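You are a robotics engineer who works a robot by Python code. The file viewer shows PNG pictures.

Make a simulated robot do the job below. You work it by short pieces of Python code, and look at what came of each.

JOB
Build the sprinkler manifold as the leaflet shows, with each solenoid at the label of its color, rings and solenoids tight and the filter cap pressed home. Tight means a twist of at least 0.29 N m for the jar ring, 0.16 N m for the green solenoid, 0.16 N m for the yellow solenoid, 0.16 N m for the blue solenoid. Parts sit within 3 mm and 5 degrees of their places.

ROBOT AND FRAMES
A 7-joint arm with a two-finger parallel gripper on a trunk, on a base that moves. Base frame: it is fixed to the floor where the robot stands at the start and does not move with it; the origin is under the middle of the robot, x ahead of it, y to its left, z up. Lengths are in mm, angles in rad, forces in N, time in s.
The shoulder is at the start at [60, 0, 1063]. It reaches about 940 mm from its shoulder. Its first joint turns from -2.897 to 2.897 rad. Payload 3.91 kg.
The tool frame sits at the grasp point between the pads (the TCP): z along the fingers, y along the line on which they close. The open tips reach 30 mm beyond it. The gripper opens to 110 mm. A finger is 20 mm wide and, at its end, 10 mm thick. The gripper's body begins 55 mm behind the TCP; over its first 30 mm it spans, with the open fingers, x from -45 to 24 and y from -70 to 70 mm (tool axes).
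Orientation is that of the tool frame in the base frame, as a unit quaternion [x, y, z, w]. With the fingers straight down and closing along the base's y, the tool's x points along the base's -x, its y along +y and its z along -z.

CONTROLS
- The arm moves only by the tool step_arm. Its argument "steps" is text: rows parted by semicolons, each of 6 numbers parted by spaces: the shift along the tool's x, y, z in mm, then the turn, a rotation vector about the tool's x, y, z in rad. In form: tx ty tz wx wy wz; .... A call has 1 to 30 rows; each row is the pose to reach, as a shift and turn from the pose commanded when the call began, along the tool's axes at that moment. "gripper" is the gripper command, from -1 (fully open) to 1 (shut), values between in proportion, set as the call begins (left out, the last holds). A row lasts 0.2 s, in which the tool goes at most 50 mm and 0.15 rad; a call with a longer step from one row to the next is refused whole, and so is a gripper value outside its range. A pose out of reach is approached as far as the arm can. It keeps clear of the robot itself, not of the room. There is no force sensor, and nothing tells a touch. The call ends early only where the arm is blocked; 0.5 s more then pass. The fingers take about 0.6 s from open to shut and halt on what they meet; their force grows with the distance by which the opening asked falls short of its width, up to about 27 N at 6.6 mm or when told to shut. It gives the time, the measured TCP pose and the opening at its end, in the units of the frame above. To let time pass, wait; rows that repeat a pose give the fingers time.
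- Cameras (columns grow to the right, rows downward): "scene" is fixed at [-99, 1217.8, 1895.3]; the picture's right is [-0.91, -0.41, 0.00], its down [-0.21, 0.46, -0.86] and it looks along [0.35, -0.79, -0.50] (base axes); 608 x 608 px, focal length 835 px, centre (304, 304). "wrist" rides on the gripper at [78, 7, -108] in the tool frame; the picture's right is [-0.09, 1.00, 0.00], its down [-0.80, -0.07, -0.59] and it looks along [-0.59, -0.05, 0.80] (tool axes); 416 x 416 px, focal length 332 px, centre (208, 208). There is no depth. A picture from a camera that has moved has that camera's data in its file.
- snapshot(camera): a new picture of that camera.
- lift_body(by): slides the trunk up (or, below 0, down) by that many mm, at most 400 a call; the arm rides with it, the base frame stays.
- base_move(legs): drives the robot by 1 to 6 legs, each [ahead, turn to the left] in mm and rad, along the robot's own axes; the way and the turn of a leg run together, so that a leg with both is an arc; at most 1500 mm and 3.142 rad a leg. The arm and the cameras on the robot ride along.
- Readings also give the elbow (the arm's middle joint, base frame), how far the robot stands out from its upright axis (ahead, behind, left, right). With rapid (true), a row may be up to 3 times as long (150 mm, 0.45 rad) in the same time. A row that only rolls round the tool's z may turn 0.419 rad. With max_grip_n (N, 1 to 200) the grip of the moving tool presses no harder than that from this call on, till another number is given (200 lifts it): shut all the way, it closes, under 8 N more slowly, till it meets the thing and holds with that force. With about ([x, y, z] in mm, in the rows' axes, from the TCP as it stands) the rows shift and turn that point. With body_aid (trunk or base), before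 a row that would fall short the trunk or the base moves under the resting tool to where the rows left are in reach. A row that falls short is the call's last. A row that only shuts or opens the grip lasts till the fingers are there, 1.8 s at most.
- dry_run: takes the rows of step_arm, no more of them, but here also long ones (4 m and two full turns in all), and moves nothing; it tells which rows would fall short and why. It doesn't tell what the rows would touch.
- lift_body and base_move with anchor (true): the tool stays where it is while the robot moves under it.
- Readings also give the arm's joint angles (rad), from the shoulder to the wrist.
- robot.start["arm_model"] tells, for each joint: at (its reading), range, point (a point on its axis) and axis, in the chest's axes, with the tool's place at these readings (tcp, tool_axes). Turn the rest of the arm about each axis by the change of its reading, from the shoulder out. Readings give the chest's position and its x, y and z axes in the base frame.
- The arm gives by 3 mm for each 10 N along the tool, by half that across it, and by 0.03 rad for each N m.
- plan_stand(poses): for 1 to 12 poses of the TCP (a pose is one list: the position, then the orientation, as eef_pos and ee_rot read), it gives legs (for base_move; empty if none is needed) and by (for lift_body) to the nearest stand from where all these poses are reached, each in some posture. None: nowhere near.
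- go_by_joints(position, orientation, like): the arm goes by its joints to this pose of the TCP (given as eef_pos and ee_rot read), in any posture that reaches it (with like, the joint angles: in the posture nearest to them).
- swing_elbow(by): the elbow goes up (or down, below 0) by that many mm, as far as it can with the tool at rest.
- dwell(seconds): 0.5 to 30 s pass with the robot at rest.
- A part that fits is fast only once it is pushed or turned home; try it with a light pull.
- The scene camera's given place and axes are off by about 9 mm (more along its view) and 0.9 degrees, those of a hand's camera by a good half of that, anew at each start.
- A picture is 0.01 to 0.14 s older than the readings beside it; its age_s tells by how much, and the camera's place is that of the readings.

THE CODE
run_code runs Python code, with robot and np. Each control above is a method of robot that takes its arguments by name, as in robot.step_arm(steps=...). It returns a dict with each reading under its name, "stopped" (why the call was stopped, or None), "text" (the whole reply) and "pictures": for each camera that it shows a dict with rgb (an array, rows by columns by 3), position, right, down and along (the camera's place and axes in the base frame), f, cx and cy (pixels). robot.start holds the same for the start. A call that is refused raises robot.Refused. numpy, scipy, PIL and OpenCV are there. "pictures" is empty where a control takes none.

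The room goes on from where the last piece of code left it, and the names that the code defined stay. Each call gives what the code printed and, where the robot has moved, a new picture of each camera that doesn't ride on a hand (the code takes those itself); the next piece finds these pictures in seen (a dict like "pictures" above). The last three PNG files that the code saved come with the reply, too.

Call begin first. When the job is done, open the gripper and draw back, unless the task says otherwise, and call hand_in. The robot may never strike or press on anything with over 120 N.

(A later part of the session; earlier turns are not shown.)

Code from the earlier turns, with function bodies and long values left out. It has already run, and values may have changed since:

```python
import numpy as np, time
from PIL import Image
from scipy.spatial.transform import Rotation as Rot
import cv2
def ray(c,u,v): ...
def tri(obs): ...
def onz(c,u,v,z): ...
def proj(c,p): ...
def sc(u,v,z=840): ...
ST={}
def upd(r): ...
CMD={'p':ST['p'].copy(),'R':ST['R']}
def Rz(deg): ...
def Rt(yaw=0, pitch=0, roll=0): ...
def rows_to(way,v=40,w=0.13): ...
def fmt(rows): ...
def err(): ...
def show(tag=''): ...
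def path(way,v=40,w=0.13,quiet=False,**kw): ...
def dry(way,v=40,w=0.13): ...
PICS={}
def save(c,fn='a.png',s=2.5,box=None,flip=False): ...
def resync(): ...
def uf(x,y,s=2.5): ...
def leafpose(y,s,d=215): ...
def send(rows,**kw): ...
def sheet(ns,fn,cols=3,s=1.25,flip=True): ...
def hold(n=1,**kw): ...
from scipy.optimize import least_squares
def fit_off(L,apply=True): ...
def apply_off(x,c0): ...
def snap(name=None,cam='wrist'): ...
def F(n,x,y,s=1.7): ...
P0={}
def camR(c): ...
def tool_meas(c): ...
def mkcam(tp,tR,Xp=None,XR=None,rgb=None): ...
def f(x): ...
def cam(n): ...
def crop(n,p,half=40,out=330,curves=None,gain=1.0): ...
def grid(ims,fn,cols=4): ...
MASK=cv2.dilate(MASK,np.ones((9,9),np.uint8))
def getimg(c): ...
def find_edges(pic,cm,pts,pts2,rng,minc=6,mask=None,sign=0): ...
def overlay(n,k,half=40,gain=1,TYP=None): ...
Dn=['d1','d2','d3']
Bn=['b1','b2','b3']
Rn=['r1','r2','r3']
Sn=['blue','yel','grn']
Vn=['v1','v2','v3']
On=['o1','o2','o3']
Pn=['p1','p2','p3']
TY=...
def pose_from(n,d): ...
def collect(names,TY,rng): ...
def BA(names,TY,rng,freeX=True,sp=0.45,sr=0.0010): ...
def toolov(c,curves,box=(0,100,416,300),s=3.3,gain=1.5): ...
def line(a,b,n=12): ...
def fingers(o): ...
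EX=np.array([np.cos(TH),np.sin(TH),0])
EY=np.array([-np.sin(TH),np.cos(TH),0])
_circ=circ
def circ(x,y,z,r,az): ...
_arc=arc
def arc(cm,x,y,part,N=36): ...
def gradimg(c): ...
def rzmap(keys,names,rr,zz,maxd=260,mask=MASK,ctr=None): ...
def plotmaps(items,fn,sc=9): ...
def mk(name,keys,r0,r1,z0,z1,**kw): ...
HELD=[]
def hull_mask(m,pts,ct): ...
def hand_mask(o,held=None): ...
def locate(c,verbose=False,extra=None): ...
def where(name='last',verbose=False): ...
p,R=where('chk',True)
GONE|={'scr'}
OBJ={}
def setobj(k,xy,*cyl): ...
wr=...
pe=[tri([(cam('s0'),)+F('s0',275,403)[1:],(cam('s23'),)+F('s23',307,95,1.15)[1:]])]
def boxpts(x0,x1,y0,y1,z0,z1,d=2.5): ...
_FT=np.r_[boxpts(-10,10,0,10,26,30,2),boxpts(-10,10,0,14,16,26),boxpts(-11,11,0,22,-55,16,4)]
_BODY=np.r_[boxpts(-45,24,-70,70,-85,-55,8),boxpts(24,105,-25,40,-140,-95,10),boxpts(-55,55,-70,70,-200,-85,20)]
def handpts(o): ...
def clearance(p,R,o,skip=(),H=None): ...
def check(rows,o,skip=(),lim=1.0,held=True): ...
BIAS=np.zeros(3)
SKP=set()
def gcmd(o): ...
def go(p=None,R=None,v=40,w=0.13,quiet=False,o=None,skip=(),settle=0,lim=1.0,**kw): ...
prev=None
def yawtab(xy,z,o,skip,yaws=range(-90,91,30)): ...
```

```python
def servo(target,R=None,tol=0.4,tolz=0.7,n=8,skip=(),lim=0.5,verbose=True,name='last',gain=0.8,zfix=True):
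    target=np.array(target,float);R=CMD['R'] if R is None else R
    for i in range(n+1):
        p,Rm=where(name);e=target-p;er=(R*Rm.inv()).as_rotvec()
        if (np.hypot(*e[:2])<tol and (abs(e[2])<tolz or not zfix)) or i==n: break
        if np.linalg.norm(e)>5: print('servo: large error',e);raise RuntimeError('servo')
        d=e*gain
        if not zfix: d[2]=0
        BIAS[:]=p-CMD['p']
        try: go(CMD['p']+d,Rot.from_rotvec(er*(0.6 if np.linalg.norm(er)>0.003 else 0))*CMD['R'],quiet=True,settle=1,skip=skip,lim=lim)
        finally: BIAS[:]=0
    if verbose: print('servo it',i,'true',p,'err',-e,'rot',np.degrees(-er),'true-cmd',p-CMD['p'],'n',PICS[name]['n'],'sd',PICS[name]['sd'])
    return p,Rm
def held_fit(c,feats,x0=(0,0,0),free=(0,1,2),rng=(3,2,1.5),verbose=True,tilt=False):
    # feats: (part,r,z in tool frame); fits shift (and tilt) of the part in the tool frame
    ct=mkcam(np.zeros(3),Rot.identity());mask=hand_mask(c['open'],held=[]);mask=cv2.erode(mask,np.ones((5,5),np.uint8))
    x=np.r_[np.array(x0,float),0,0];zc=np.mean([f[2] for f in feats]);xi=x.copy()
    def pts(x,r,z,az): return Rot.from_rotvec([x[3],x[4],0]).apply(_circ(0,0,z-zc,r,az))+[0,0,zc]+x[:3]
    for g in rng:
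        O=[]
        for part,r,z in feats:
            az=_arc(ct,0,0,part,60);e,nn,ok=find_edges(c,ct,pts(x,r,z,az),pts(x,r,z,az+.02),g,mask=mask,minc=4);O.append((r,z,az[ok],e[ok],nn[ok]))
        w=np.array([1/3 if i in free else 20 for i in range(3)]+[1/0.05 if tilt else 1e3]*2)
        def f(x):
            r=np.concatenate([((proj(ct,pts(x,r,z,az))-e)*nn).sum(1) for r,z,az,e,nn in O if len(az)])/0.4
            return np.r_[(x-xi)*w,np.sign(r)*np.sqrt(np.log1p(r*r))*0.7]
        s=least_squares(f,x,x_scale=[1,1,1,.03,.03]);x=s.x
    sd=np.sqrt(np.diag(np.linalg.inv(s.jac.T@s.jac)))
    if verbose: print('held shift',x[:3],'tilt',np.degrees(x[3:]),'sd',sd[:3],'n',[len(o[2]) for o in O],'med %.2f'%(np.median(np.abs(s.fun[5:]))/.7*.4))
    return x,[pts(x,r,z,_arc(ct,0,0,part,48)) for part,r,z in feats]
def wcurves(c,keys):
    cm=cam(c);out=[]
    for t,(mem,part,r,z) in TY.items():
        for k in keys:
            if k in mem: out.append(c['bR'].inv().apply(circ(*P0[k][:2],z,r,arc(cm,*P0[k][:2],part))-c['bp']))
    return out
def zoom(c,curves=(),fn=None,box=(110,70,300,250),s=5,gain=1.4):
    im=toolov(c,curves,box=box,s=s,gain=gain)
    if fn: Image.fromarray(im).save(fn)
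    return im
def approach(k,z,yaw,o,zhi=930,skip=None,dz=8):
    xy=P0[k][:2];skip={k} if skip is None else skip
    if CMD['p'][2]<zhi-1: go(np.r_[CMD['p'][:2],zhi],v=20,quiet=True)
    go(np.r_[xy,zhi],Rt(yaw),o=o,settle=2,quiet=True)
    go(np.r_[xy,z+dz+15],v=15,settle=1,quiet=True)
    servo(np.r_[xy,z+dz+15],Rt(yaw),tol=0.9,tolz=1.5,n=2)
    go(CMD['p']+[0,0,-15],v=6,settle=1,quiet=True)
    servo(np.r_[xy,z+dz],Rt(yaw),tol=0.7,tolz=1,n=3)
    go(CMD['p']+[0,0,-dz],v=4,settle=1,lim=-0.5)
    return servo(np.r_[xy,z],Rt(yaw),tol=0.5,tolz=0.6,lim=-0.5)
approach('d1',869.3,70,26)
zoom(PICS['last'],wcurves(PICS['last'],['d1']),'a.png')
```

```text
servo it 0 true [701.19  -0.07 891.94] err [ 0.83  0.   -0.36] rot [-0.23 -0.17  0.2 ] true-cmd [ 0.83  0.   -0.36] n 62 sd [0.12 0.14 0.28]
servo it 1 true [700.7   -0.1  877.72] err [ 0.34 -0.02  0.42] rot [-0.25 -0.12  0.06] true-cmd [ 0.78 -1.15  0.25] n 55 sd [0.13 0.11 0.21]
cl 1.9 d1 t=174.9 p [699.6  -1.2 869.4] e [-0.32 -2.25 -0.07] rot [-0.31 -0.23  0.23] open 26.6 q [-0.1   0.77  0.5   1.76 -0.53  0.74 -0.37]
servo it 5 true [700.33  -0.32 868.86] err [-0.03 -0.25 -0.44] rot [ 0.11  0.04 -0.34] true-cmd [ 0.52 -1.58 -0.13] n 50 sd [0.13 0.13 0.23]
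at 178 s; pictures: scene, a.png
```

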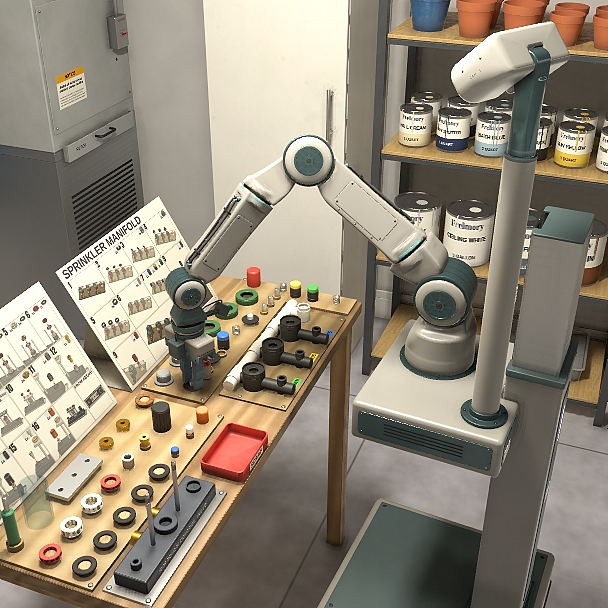

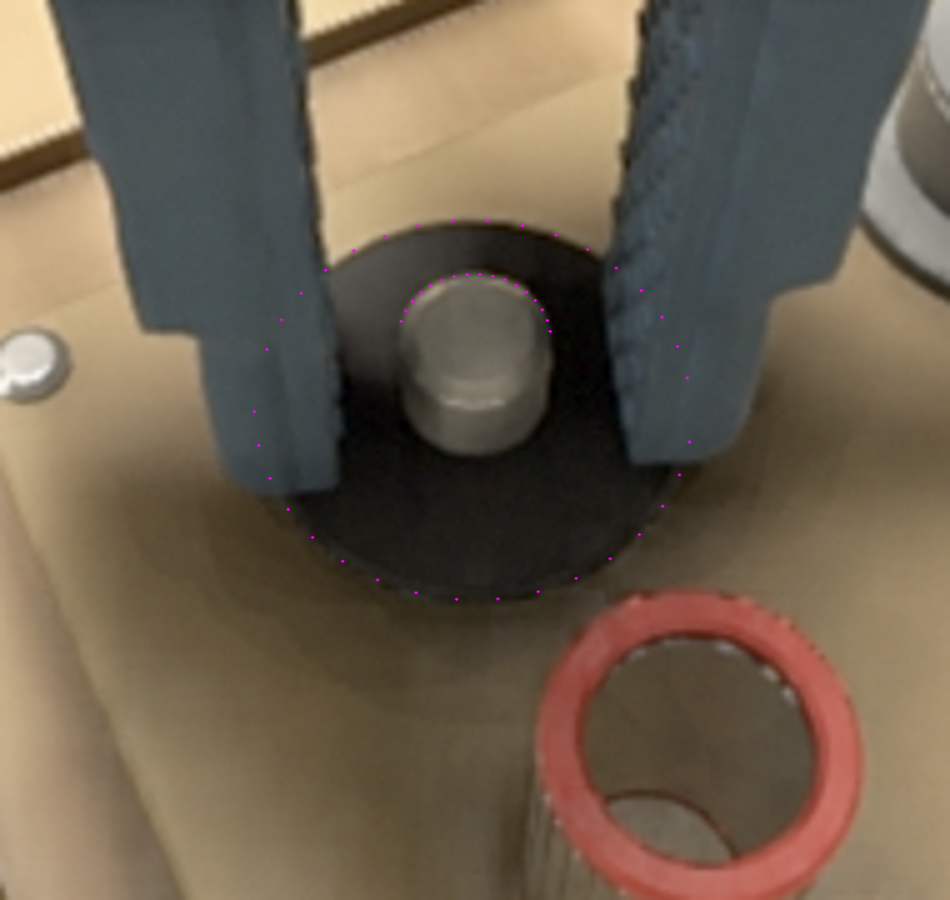

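```python
def grip(o=0,force=None,n=6):
    kw={'gripper':gcmd(o)}
    if force: kw['max_grip_n']=force
    hold(n,**kw);print('opening',ST['open'])
def feats_of(k,ztcp,types=None):
    return [(part,r,ztcp-z) for t,(mem,part,r,z) in TY.items() if k in mem and (types is None or t in types)]
GR={}
def pick(k,force=15,lift=25,held=None,types=None):
    grip(0,force,7);p,R=where('g0');GR['k']=k;GR['z']=p[2];GR['feats']=feats_of(k,p[2],types)
    print('grasp at',p,'off',R.inv().apply(np.r_[P0[k][:2],p[2]]-p))
    GONE.add(k);GR['obj']=OBJ.pop(k,None);HELD[:]=[(r,p[2]-z1,p[2]-z0) for r,z0,z1 in held]
    if GR['feats']: x,cv0=held_fit(PICS['g0'],GR['feats'],free=(0,1))
    else: cv0=[]
    go(CMD['p']+[0,0,4],v=2,quiet=True,lim=-1);go(CMD['p']+[0,0,lift-4],v=8,settle=1,lim=-1)
    where('g1')
    if GR['feats']: x,cv=held_fit(PICS['g1'],GR['feats'],free=(0,1));GR['x']=x
    else: cv=[];GR['x']=np.zeros(5)
    grid([zoom(PICS['g0'],cv0,s=3.6),zoom(PICS['g1'],cv,s=3.6)],'a.png',2)
pick('d1',15,held=[(22,833,838),(7.5,828,848)])
```

```text
opening 12.9
grasp at [700.39   0.02 868.46] off [ 0.1 -0.  -0. ]
held shift [ 0.08 -0.17 -0.01] tilt [-0. -0.] sd [0.09 0.12 0.05] n [13, 4, 23] med 0.32
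cl 21.6 board t=181.6 p [699.3  -0.2 894.2] e [-0.5  -1.46  0.21] rot [-0.08 -0.3   0.02] open 12.9 q [-0.08  0.73  0.53  1.76 -0.5   0.78 -0.39]
held shift [ 0.07 -0.03 -0.01] tilt [ 0. -0.] sd [0.08 0.11 0.05] n [13, 4, 25] med 0.29
at 182 s; pictures: scene, a.png
```

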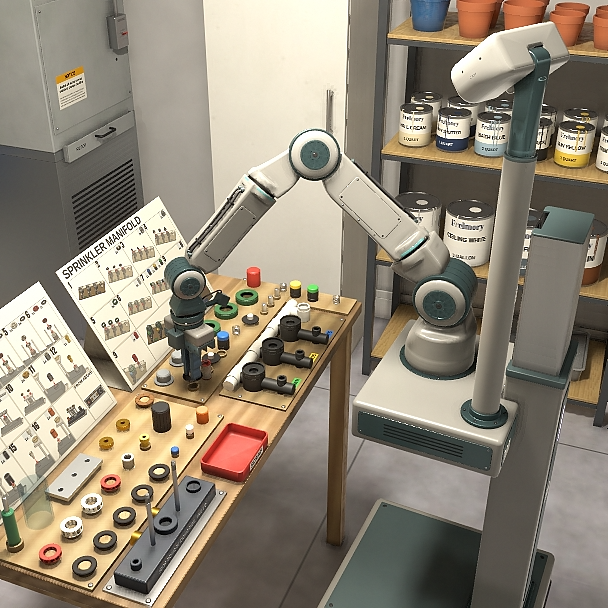

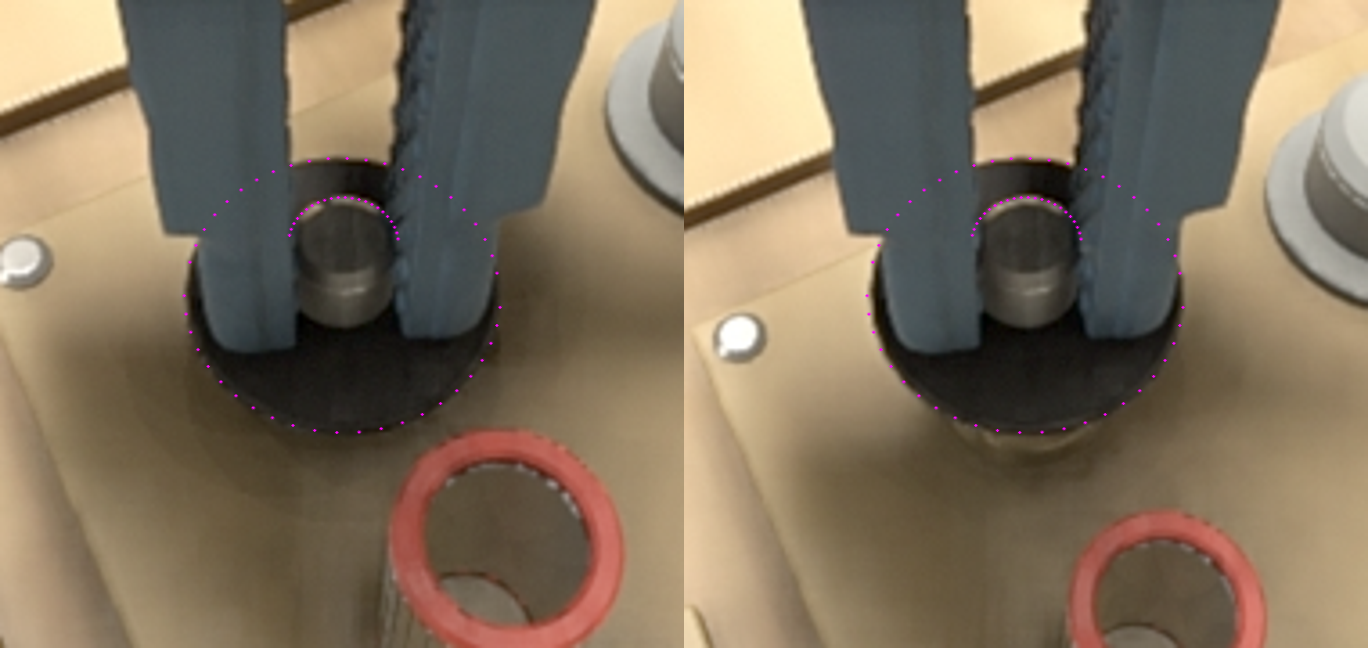

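```python
def tgt(xy,z,R=None):
    R=CMD['R'] if R is None else R
    o=R.apply([GR['x'][0],GR['x'][1],0]);return np.array([xy[0]-o[0],xy[1]-o[1],z])
def carry(xy,z,yaw,zhi=940,pre=12):
    go(np.r_[CMD['p'][:2],zhi],v=15,quiet=True,lim=-1)
    go(tgt(xy,zhi,Rt(yaw)),Rt(yaw),v=30,settle=1,quiet=True)
    go(tgt(xy,z+pre),v=10,settle=1,quiet=True)
    servo(tgt(xy,z+pre),Rt(yaw),tol=0.8,tolz=1.2,n=3)
    go(CMD['p']+[0,0,-pre],v=4,settle=1,quiet=True)
    return servo(tgt(xy,z),Rt(yaw),tol=0.45,tolz=0.8)
setobj('wd1',P0['d1'],(14,835))
carry(P0['v1'],913,0)
c=PICS['last'];x,cv=held_fit(c,GR['feats'],free=(0,1))
zoom(c,wcurves(c,['v1','lawn','o1']),'a.png',box=(0,0,416,280),s=3,gain=1.7)
```

```text
servo it 1 true [587.46 -65.48 924.44] err [ 0.01  0.54 -0.56] rot [-0.11 -0.01  0.07] true-cmd [ 0.77 -0.64 -1.05] n 81 sd [0.1  0.09 0.2 ]
servo it 2 true [587.08 -66.02 912.85] err [-0.37  0.   -0.15] rot [-0.08  0.03  0.13] true-cmd [ 0.34 -0.95 -0.56] n 75 sd [0.09 0.08 0.19]
held shift [ 0.64  0.05 -0.01] tilt [ 0. -0.] sd [0.08 0.12 0.05] n [12, 4, 25] med 0.36
at 189 s; pictures: scene, a.png
```

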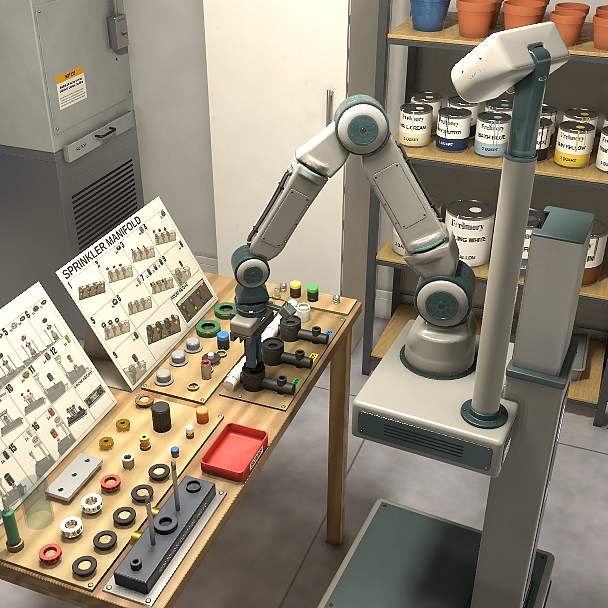

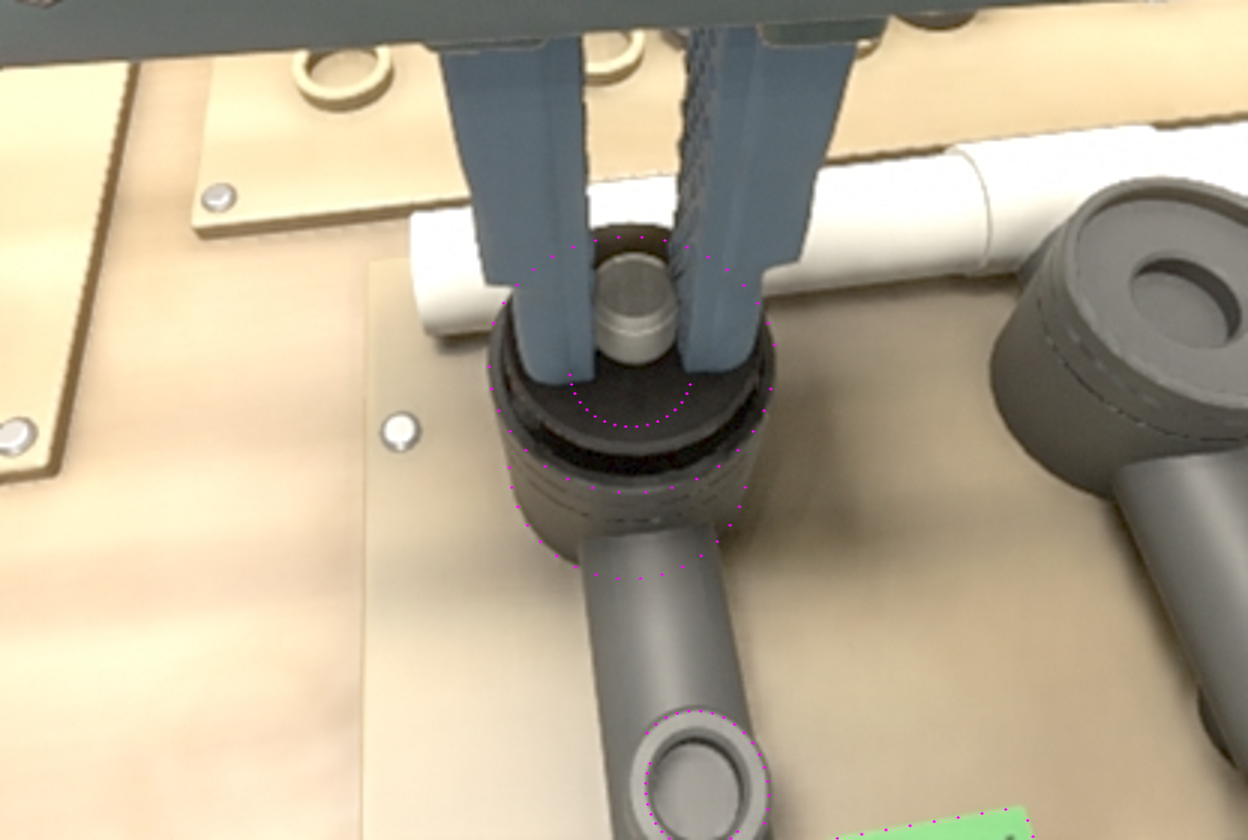

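```python
def lower(xy,zmin,step=1.5,lag=2.0,skip=(),corr=0.6,verbose=True,maxcorr=1.0,lim=-1.5,R=None):
    # step down until the measured height lags the command by 'lag' mm or zmin is reached
    p,Rm=where();b0=np.clip(p[2]-CMD['p'][2],-0.8,0.8);c0=CMD['p'].copy();p0=p.copy()
    for i in range(60):
        t=tgt(xy,0);d=np.r_[np.clip((t[:2]-p[:2])*corr,-maxcorr,maxcorr),-min(step,max(0.6,p[2]-zmin))]
        BIAS[:]=[0,0,p[2]-CMD['p'][2]+0.5]
        try: go(CMD['p']+d,quiet=True,settle=1,skip=skip,lim=lim)
        finally: BIAS[:]=0
        p,Rm=where();l=p[2]-CMD['p'][2]-b0
        if verbose: print('  z %.2f lag %.2f xyerr'%(p[2],l),p[:2]-t[:2],'cmdxy',CMD['p'][:2]-t[:2],'rot',np.degrees((Rm*CMD['R'].inv()).as_rotvec()),'o',ST['open'])
        if l>lag or p[2]<=zmin+0.2: break
    return p,l
p,l=lower(P0['v1'],897,skip={'v1'})
c=PICS['last'];x,cv=held_fit(c,GR['feats'],free=(0,1))
zoom(c,cv,'a.png',gain=1.8)
```

```text
z 911.57 lag 0.27 xyerr [ 1.07 -0.05] cmdxy [-0.49  0.96] rot [0.01 0.01 0.08] o 12.9
  z 910.45 lag 0.64 xyerr [-0.53  0.39] cmdxy [-1.13  0.99] rot [-0.11  0.06  0.06] o 12.9
  z 908.23 lag -0.08 xyerr [-0.32  0.63] cmdxy [-0.81  0.75] rot [-0.07  0.02  0.07] o 12.9
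  z 906.68 lag -0.13 xyerr [-0.01 -0.73] cmdxy [-0.62  0.38] rot [-0.02  0.04  0.12] o 12.9
  z 905.77 lag 0.47 xyerr [-0.12 -0.71] cmdxy [-0.61  0.81] rot [0.02 0.05 0.09] o 12.9
  z 904.76 lag 0.95 xyerr [-0.25 -0.59] cmdxy [-0.54  1.24] rot [-0.01  0.05  0.12] o 12.9
  z 903.15 lag 0.85 xyerr [-0.31  0.37] cmdxy [-0.39  1.59] rot [-0.06  0.04  0.09] o 12.9
  z 900.55 lag -0.25 xyerr [0.68 0.88] cmdxy [-0.2   1.37] rot [-0.11  0.15  0.09] o 12.9
  z 899.74 lag 0.43 xyerr [-0.04 -0.62] cmdxy [-0.61  0.85] rot [-0.    0.07  0.1 ] o 12.9
  z 899.12 lag 1.31 xyerr [ 0.09 -0.35] cmdxy [-0.58  1.22] rot [ 0.04 -0.01  0.09] o 12.9
  z 899.04 lag 2.74 xyerr [ 0.06 -0.32] cmdxy [-0.63  1.43] rot [-0.03 -0.02  0.08] o 12.9
held shift [-0.21 -0.32  0.01] tilt [0. 0.] sd [0.09 0.14 0.05] n [13, 3, 22] med 0.30
at 195 s; pictures: scene, a.png
```

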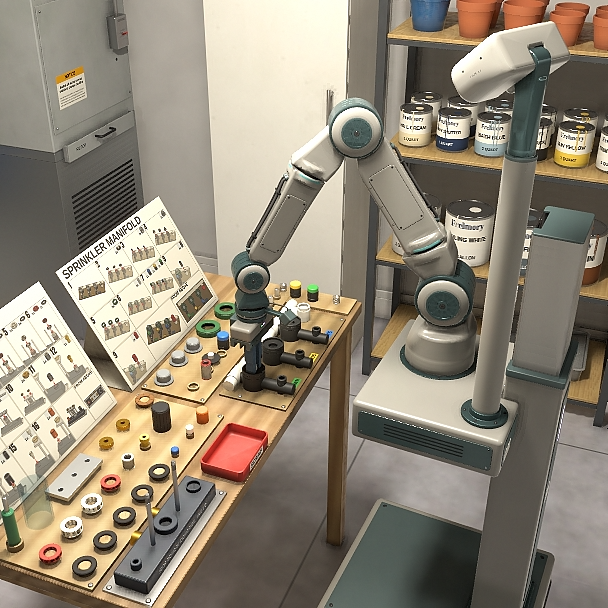

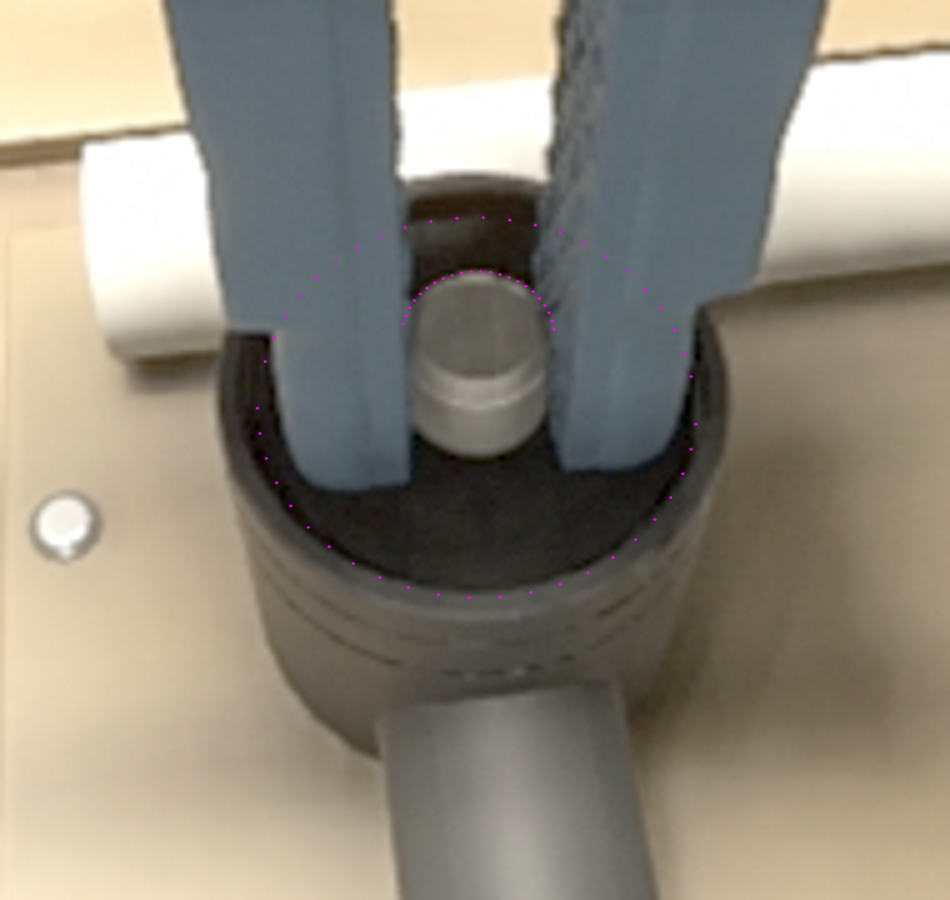

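```python
def release(o,unload=1.8,up=25,skip=()):
    if unload: go(CMD['p']+[0,0,unload],quiet=True,lim=-9)
    hold(4,gripper=gcmd(o));HELD[:]=[]
    go(CMD['p']+[0,0,6],v=2,quiet=True,lim=-9);go(CMD['p']+[0,0,up-6],v=6,quiet=True,lim=-9,settle=1);print('released, opening',ST['open'])
def fit_obj(pics,feats,x0,rng=(3,2,1.5),tilt=False,zfree=True,verbose=True):
    # world-frame fit of shift (and tilt) of circles feats=(part,r,z) about x0=(x,y)
    x=np.r_[x0[:2],0,0,0.];xi=x.copy();zc=np.mean([f[2] for f in feats])
    def pts(x,r,z,az): return Rot.from_rotvec([x[3],x[4],0]).apply(_circ(0,0,z-zc,r,az))+[0,0,zc]+x[:3]
    for g in rng:
        O=[]
        for c in pics:
            cm=cam(c);mask=c.get('mask',MASK)
            for part,r,z in feats:
                az=_arc(cm,x[0],x[1],part,48);e,nn,ok=find_edges(c,cm,pts(x,r,z,az),pts(x,r,z,az+.02),g,mask=mask,minc=4)
                if ok.sum(): O.append((cm,r,z,az[ok],e[ok],nn[ok]))
        w=np.array([1/3,1/3,1/3 if zfree else 50]+[1/0.08 if tilt else 1e3]*2)
        def f(x):
            r=np.concatenate([((proj(cm,pts(x,r,z,az))-e)*nn).sum(1) for cm,r,z,az,e,nn in O])/0.4
            return np.r_[(x-xi)*w,np.sign(r)*np.sqrt(np.log1p(r*r))*0.7]
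        s=least_squares(f,x,x_scale=[1,1,1,.03,.03]);x=s.x
    sd=np.sqrt(np.diag(np.linalg.inv(s.jac.T@s.jac)))
    if verbose: print('obj xy',x[:2],'shift',x[:3]-xi[:3],'tilt',np.degrees(x[3:]),'sd',sd[:3],np.degrees(sd[3:]),'n',sum(len(o[3]) for o in O),'med %.2f'%(np.median(np.abs(s.fun[5:]))/.7*.4))
    return x,lambda c:[pts(x,r,z,_arc(cam(c),x[0],x[1],part,36)) for part,r,z in feats]
release(19)
GONE|={('vhole','v1')};setobj('D1',P0['v1'],(7.2,878.3))
go([570,-66,935],o=70,settle=2);where('i1')
go([587,-85,935],Rt(-80),settle=2);where('i2')
x,cf=fit_obj([PICS['i1'],PICS['i2']],[('far',7.1,877.6)],P0['v1'])
grid([crop(n,np.r_[P0['v1'][:2],870],60,600,cf(PICS[n]),1.6) for n in('i1','i2')],'a.png',2)
```

```text
released, opening 19.1
cl 30.3 v1 t=199.1 p [571.  -65.7 935.2] e [1.  0.3 0.2] rot [-0.11 -0.11  0.11] open 69.8 q [-0.16  0.33  0.32  2.25 -0.19  0.59  0.61]
cl 30.5 D1 t=201.8 p [587.1 -86.6 934. ] e [ 0.1 -1.6 -1. ] rot [ 0.16  0.01 -0.18] open 69.8 q [-0.4   0.33 -0.02  2.22  0.02  0.59  1.75]
obj xy [587.   -65.81] shift [-0.37  0.24  0.41] tilt [ 0. -0.] sd [0.1  0.1  0.22] [0.06 0.06] n 44 med 0.13
at 202 s; pictures: scene, a.png
```

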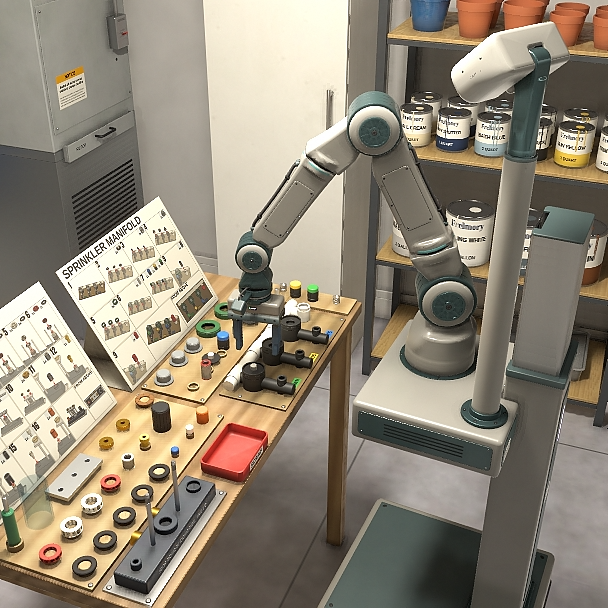

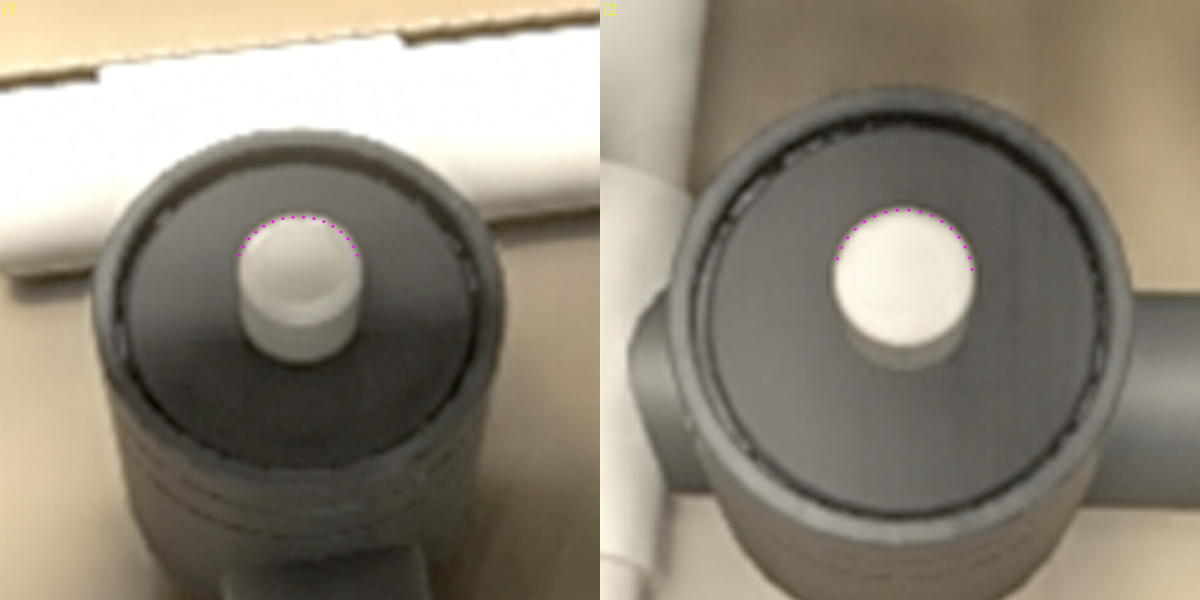

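```python
approach('d2',869.5,-80,26)
pick('d2',15,held=[(22,833,838),(7.5,828,848)]);setobj('wd2',P0['d2'],(14,835))
```

```text
servo it 1 true [ 716.89 -105.71  893.12] err [ 0.71 -0.42  0.62] rot [-0.15 -0.01 -0.18] true-cmd [ 1.58 -1.46  0.42] n 84 sd [0.08 0.1  0.16]
servo it 1 true [ 716.   -105.95  877.59] err [-0.18 -0.66  0.09] rot [-0.12  0.01  0.36] true-cmd [ 0.51 -2.33 -0.05] n 75 sd [0.08 0.13 0.23]
cl 2.1 d2 t=207.3 p [ 715.2 -105.5  869.1] e [-0.29 -1.89 -0.54] rot [-0.34  0.05  0.05] open 25.8 q [-0.27  0.68 -0.02  1.84  0.01  0.63  1.62]
servo it 0 true [ 716.29 -105.75  868.94] err [ 0.1  -0.46 -0.56] rot [-0.13 -0.    0.35] true-cmd [ 0.79 -2.14 -0.7 ] n 72 sd [0.08 0.12 0.21]
opening 12.7
grasp at [ 716.62 -105.38  868.85] off [ 0.17 -0.42  0.  ]
held shift [ 0.3   0.05 -0.01] tilt [ 0.   -0.01] sd [0.09 0.12 0.05] n [12, 4, 24] med 0.30
cl 16.9 wr2 t=211.1 p [ 715.7 -104.7  894.7] e [ 0.21 -1.09  0.06] rot [-0.42 -0.04  0.14] open 12.7 q [-0.27  0.63 -0.02  1.84  0.01  0.68  1.62]
held shift [ 0.05 -0.05 -0.  ] tilt [-0. -0.] sd [0.09 0.11 0.05] n [13, 1, 24] med 0.26
at 211 s; pictures: scene, a.png
```

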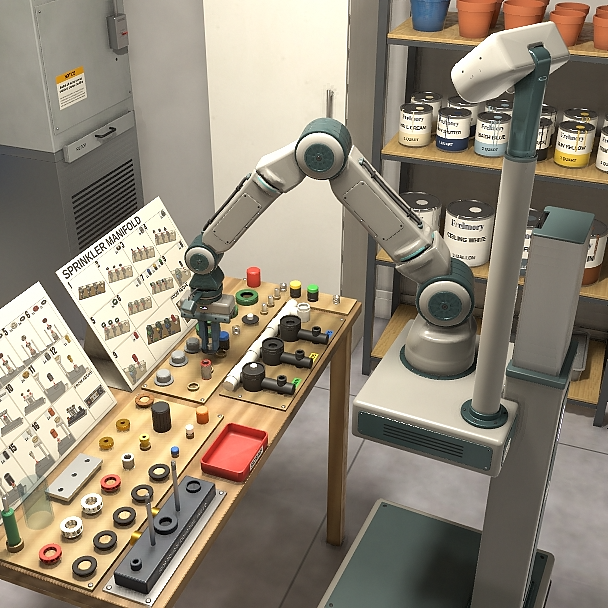

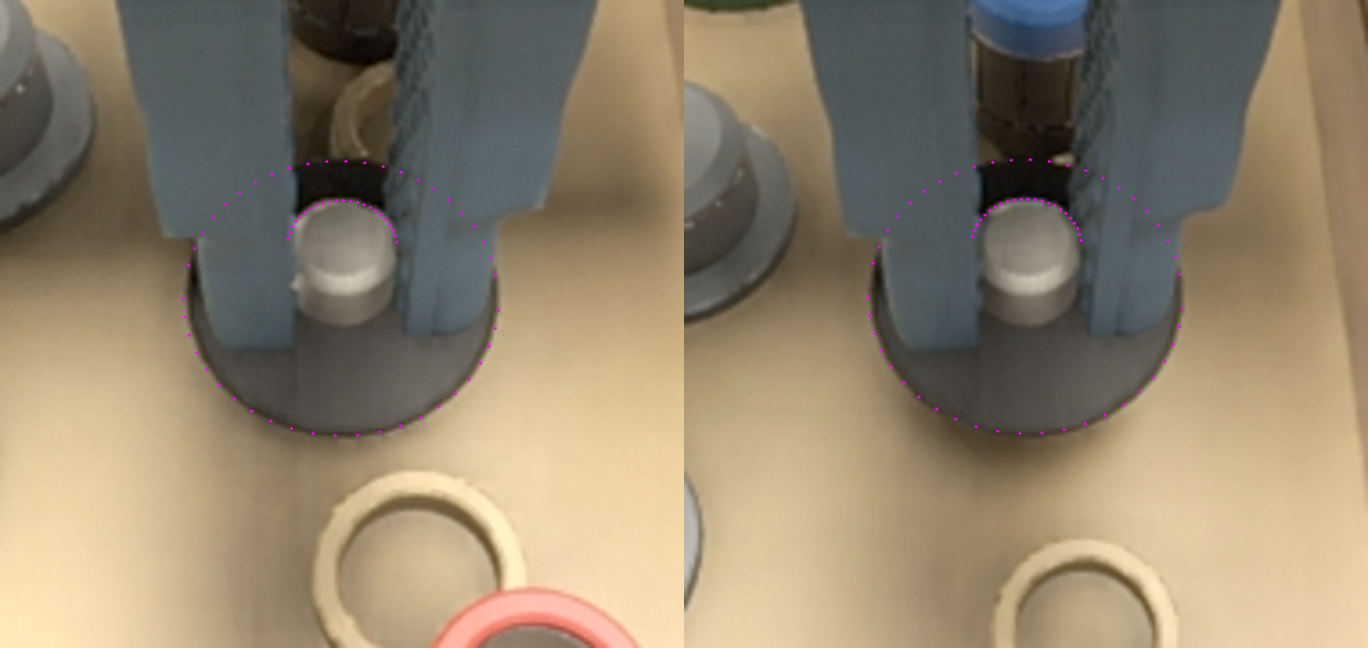

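```python
def put_diaph(v,tag):
    zs=GR['z']+30.65
    carry(P0[v],zs+12,0)
    p,l=lower(P0[v],zs-2,skip={v})
    c=PICS['last'];x,cv=held_fit(c,GR['feats'],free=(0,1));zoom(c,cv,'b.png',gain=1.8,s=3.5)
    print('seat error',p[2]-zs)
    if abs(p[2]-zs)<0.9:
        release(19);GONE.add(('vhole',v));setobj(tag,P0[v],(7.2,878.3));return True
print(put_diaph('v2','D2'))
```

```text
servo it 3 true [ 593.09 -171.62  923.96] err [ 0.3  -0.78  0.46] rot [ 0.1  -0.09 -0.06] true-cmd [ 1.32 -1.3  -0.27] n 105 sd [0.1  0.08 0.15]
servo it 0 true [ 592.5  -170.8   912.27] err [-0.29  0.04  0.77] rot [ 0.11 -0.07 -0.07] true-cmd [ 0.74 -0.48  0.05] n 94 sd [0.09 0.07 0.15]
  z 910.02 lag -0.72 xyerr [-0.04 -0.89] cmdxy [-0.85  0.49] rot [ 0.12 -0.12 -0.07] o 12.7
  z 909.14 lag -0.11 xyerr [-0.67  0.16] cmdxy [-0.83  1.03] rot [ 0.07 -0.09 -0.05] o 12.7
  z 907.46 lag -0.28 xyerr [-0.13  0.26] cmdxy [-0.42  0.93] rot [ 0.1  -0.14 -0.08] o 12.7
  z 905.97 lag -0.28 xyerr [ 0.16 -0.73] cmdxy [-0.34  0.77] rot [ 0.08 -0.16 -0.06] o 12.7
  z 904.88 lag 0.14 xyerr [1.  0.5] cmdxy [-0.44  1.21] rot [ 0.03 -0.13 -0.09] o 12.7
  z 902.92 lag -0.32 xyerr [-0.41  0.34] cmdxy [-1.04  0.91] rot [ 0.09 -0.1  -0.06] o 12.7
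  z 901.75 lag 0.01 xyerr [ 0.04 -0.46] cmdxy [-0.79  0.71] rot [ 0.09 -0.07 -0.05] o 12.7
  z 900.76 lag 0.52 xyerr [-0.04 -0.33] cmdxy [-0.82  0.99] rot [ 0.09 -0.13 -0.03] o 12.7
  z 899.95 lag 1.21 xyerr [ 0.09 -0.05] cmdxy [-0.79  1.18] rot [ 0.1  -0.11 -0.08] o 12.7
  z 899.90 lag 2.65 xyerr [ 0.14 -0.02] cmdxy [-0.84  1.22] rot [ 0.12 -0.02 -0.09] o 12.7
held shift [-0.16 -0.7   0.  ] tilt [0. 0.] sd [0.09 0.15 0.05] n [12, 4, 24] med 0.33
seat error 0.3975578785284597
released, opening 19.1
True
at 227 s; pictures: scene, b.png
```

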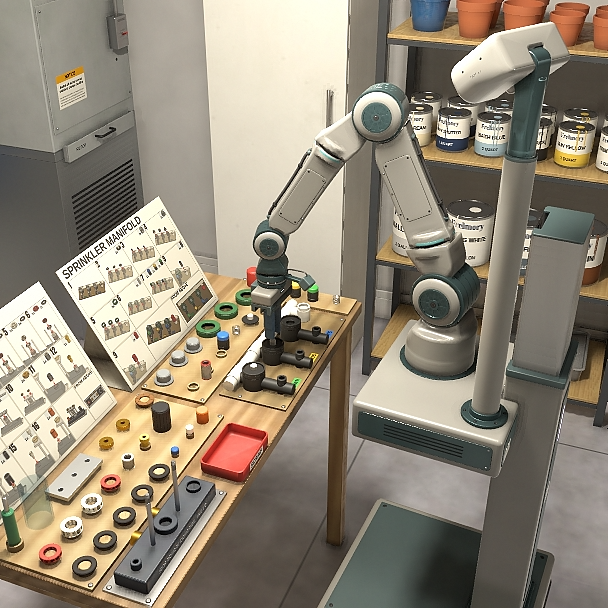

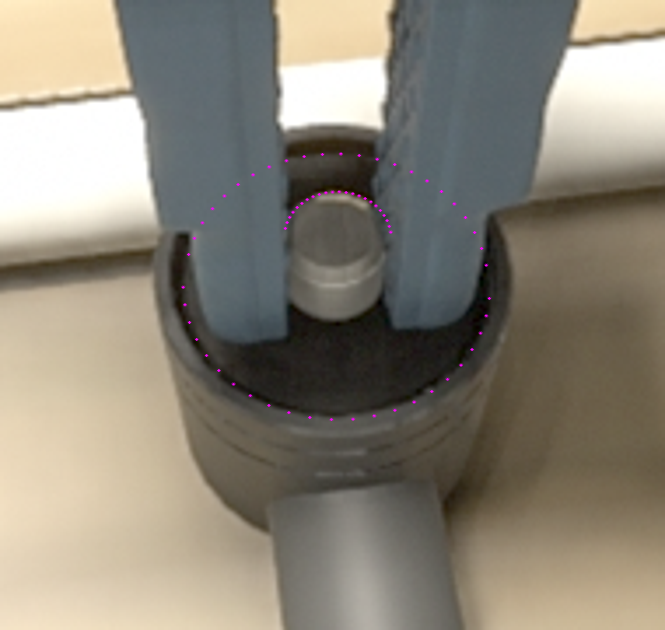

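```python
approach('d3',869.5,0,26)
pick('d3',15,held=[(22,833,838),(7.5,828,848)]);setobj('wd3',P0['d3'],(14,835))
assert 12<ST['open']<14 and np.hypot(*GR['x'][:2])<1
print(put_diaph('v3','D3'))
```

```text
servo it 0 true [ 712.39 -291.33  891.91] err [-0.27 -0.42 -0.59] rot [ 0.   -0.19 -0.05] true-cmd [-0.27 -0.42 -0.59] n 123 sd [0.1  0.08 0.12]
servo it 0 true [ 712.31 -291.38  877.14] err [-0.35 -0.46 -0.36] rot [ 0.02 -0.23 -0.04] true-cmd [-0.35 -0.46 -0.36] n 92 sd [0.15 0.09 0.19]
cl 2.0 d3 t=232.3 p [ 711.6 -292.4  868.8] e [-1.06 -1.48 -0.7 ] rot [ 0.   -0.23 -0.11] open 26.0 q [ 0.29  0.66  0.22  1.89 -0.23  0.61  0.05]
servo it 1 true [ 712.5  -290.98  869.9 ] err [-0.16 -0.06  0.4 ] rot [ 0.02 -0.2  -0.06] true-cmd [ 0.08 -0.85  0.78] n 78 sd [0.16 0.09 0.2 ]
opening 12.8
grasp at [ 713.5  -290.79  869.71] off [ 0.85 -0.13  0.  ]
held shift [ 0.38 -0.1   0.  ] tilt [0. 0.] sd [0.07 0.11 0.05] n [13, 4, 26] med 0.17
cl 19.7 p1 t=236.7 p [ 712.3 -290.9  894.6] e [-0.12 -0.77  0.48] rot [-0.22  0.12 -0.15] open 12.8 q [ 0.3   0.61  0.23  1.88 -0.22  0.67  0.04]
held shift [ 0.39 -0.06  0.  ] tilt [0. 0.] sd [0.08 0.11 0.05] n [13, 4, 26] med 0.24
servo it 0 true [ 598.95 -276.2   924.5 ] err [ 0.44 -0.55  0.14] rot [-0.19  0.21 -0.03] true-cmd [ 0.44 -0.55  0.14] n 111 sd [0.09 0.08 0.13]
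servo it 1 true [ 598.18 -275.93  912.05] err [-0.34 -0.28 -0.31] rot [-0.04 -0.26 -0.09] true-cmd [ 0.43 -1.39 -0.15] n 94 sd [0.09 0.08 0.14]
  z 910.93 lag 0.38 xyerr [-0.03 -0.3 ] cmdxy [-0.56  1.28] rot [-0.05 -0.12 -0.17] o 12.8
  z 909.68 lag 0.63 xyerr [-0.27 -0.2 ] cmdxy [-0.54  1.47] rot [-0.04 -0.11 -0.17] o 12.8
  z 908.24 lag 0.69 xyerr [0.46 1.11] cmdxy [-0.38  1.59] rot [-0.07 -0.11 -0.16] o 12.8
  z 906.73 lag 0.68 xyerr [-0.29 -0.4 ] cmdxy [-0.65  0.92] rot [-0.1  -0.12 -0.14] o 12.8
  z 905.30 lag 0.75 xyerr [-0.35 -0.32] cmdxy [-0.48  1.16] rot [-0.06 -0.08 -0.18] o 12.8
  z 903.70 lag 0.64 xyerr [-0.19 -0.24] cmdxy [-0.28  1.35] rot [-0.06 -0.07 -0.17] o 12.8
  z 902.18 lag 0.63 xyerr [-0.24 -0.08] cmdxy [-0.16  1.5 ] rot [-0.1  -0.08 -0.17] o 12.8
  z 900.56 lag 0.51 xyerr [0.51 0.53] cmdxy [-0.02  1.55] rot [-0.13 -0.06 -0.17] o 12.8
  z 900.56 lag 2.01 xyerr [0.52 0.52] cmdxy [-0.33  1.23] rot [-0.13 -0.08 -0.18] o 12.8
held shift [ 0.39 -0.18 -0.  ] tilt [-0.  0.] sd [0.08 0.13 0.05] n [13, 4, 21] med 0.14
seat error 0.19894403158332352
released, opening 18.7
True
at 250 s; pictures: scene, a.png, b.png
```

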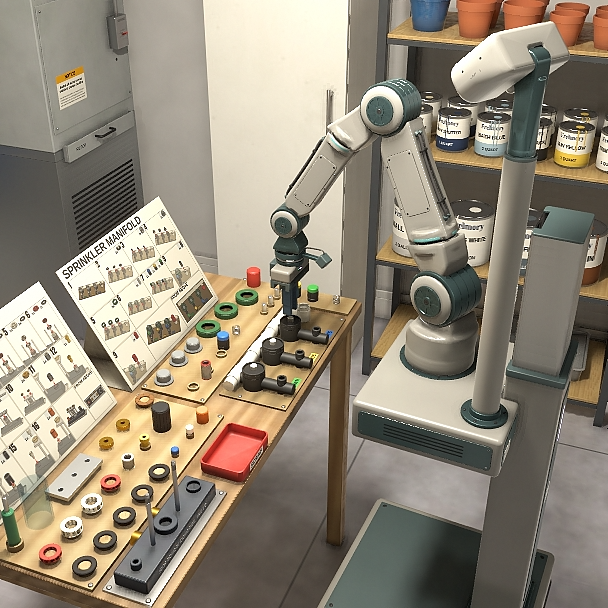

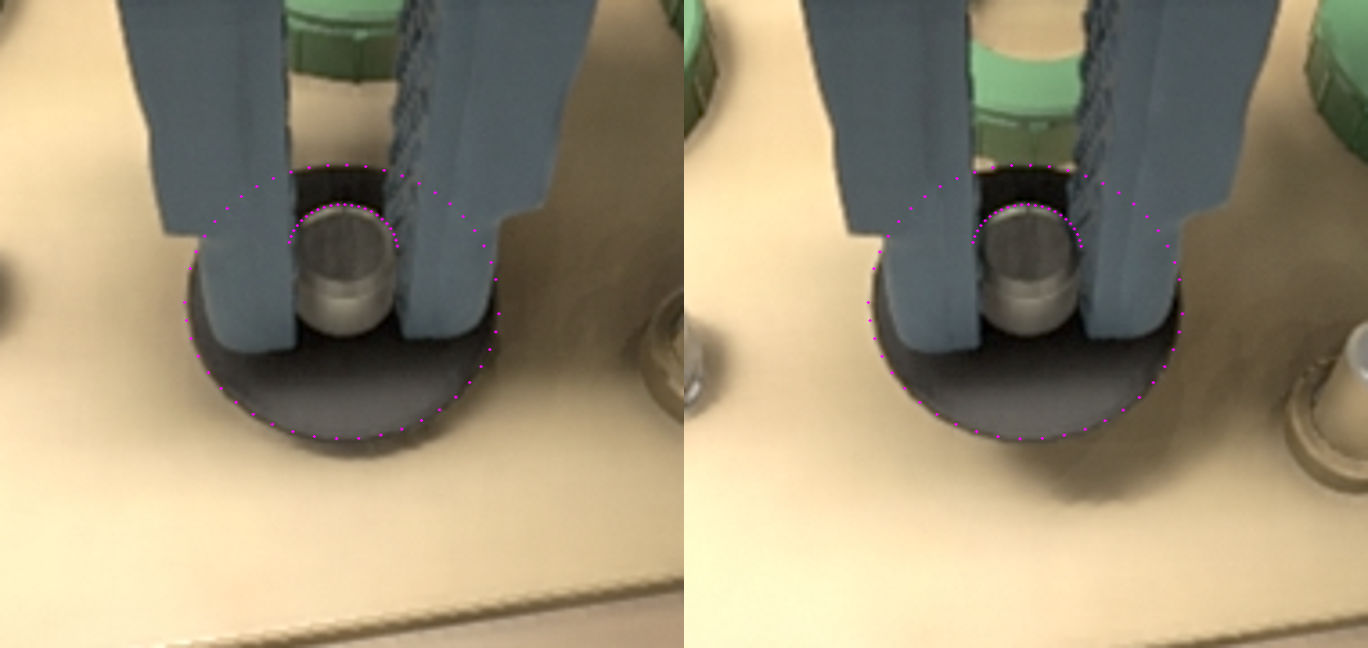

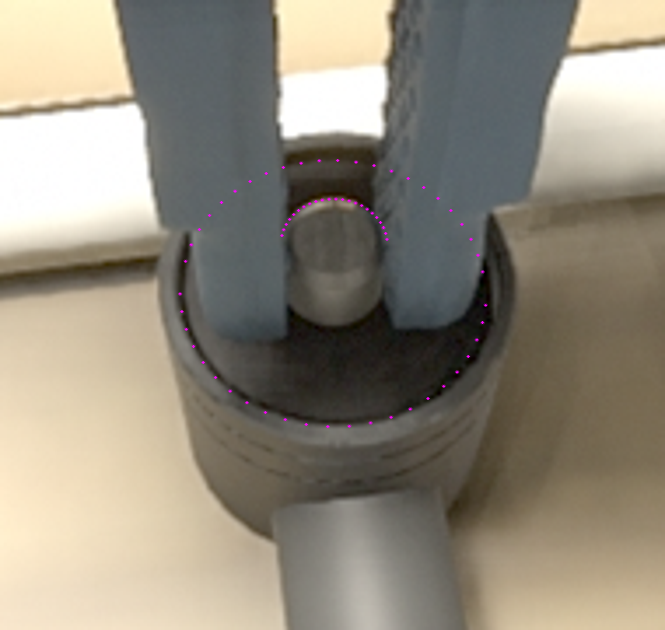

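```python
def views(xy,tag,z=930,yaws=(0,-80,80),o=70,back=15):
    out=[]
    for i,y in enumerate(yaws):
        if CMD['p'][2]<z-1: go(np.r_[CMD['p'][:2],z],v=15,quiet=True)
        go(np.r_[xy[:2],z]+Rz(y).apply([-back,0,0]),Rt(y),o=o,settle=2,quiet=True);where(tag+str(i));out.append(tag+str(i))
    return out
STUB={'v1':np.array([587.0,-65.81])};ims=[]
for v in ('v3','v2'):
    n_=views(P0[v],v+'i',935,yaws=(0,-80))
    x,cf=fit_obj([PICS[n] for n in n_],[('far',7.1,877.8)],P0[v]);STUB[v]=x[:2]
    ims+=[crop(n,np.r_[P0[v][:2],870],60,330,cf(PICS[n]),1.6) for n in n_]
grid(ims,'a.png',4);ims=[]
SV={}
for k in ('sp1','sp2','sp3'):
    SV[k]=views(P0[k],k+'i',915,yaws=(-80,0,80),back=5)
    ims+=[crop(n,np.r_[P0[k][:2],838],33,400,[_circ(*P0[k][:2],z,10,np.linspace(0,6.28,30)) for z in(828.3,846)]) for n in SV[k]]
grid(ims,'b.png',3)
```

```text
obj xy [ 597.5  -275.37] shift [-0.62  0.34  0.23] tilt [-0. -0.] sd [0.11 0.1  0.2 ] [0.06 0.06] n 44 med 0.07
obj xy [ 592.7  -170.62] shift [-0.05  0.27  0.14] tilt [ 0. -0.] sd [0.11 0.1  0.2 ] [0.06 0.06] n 45 med 0.07
at 287 s; pictures: scene, a.png, b.png
```

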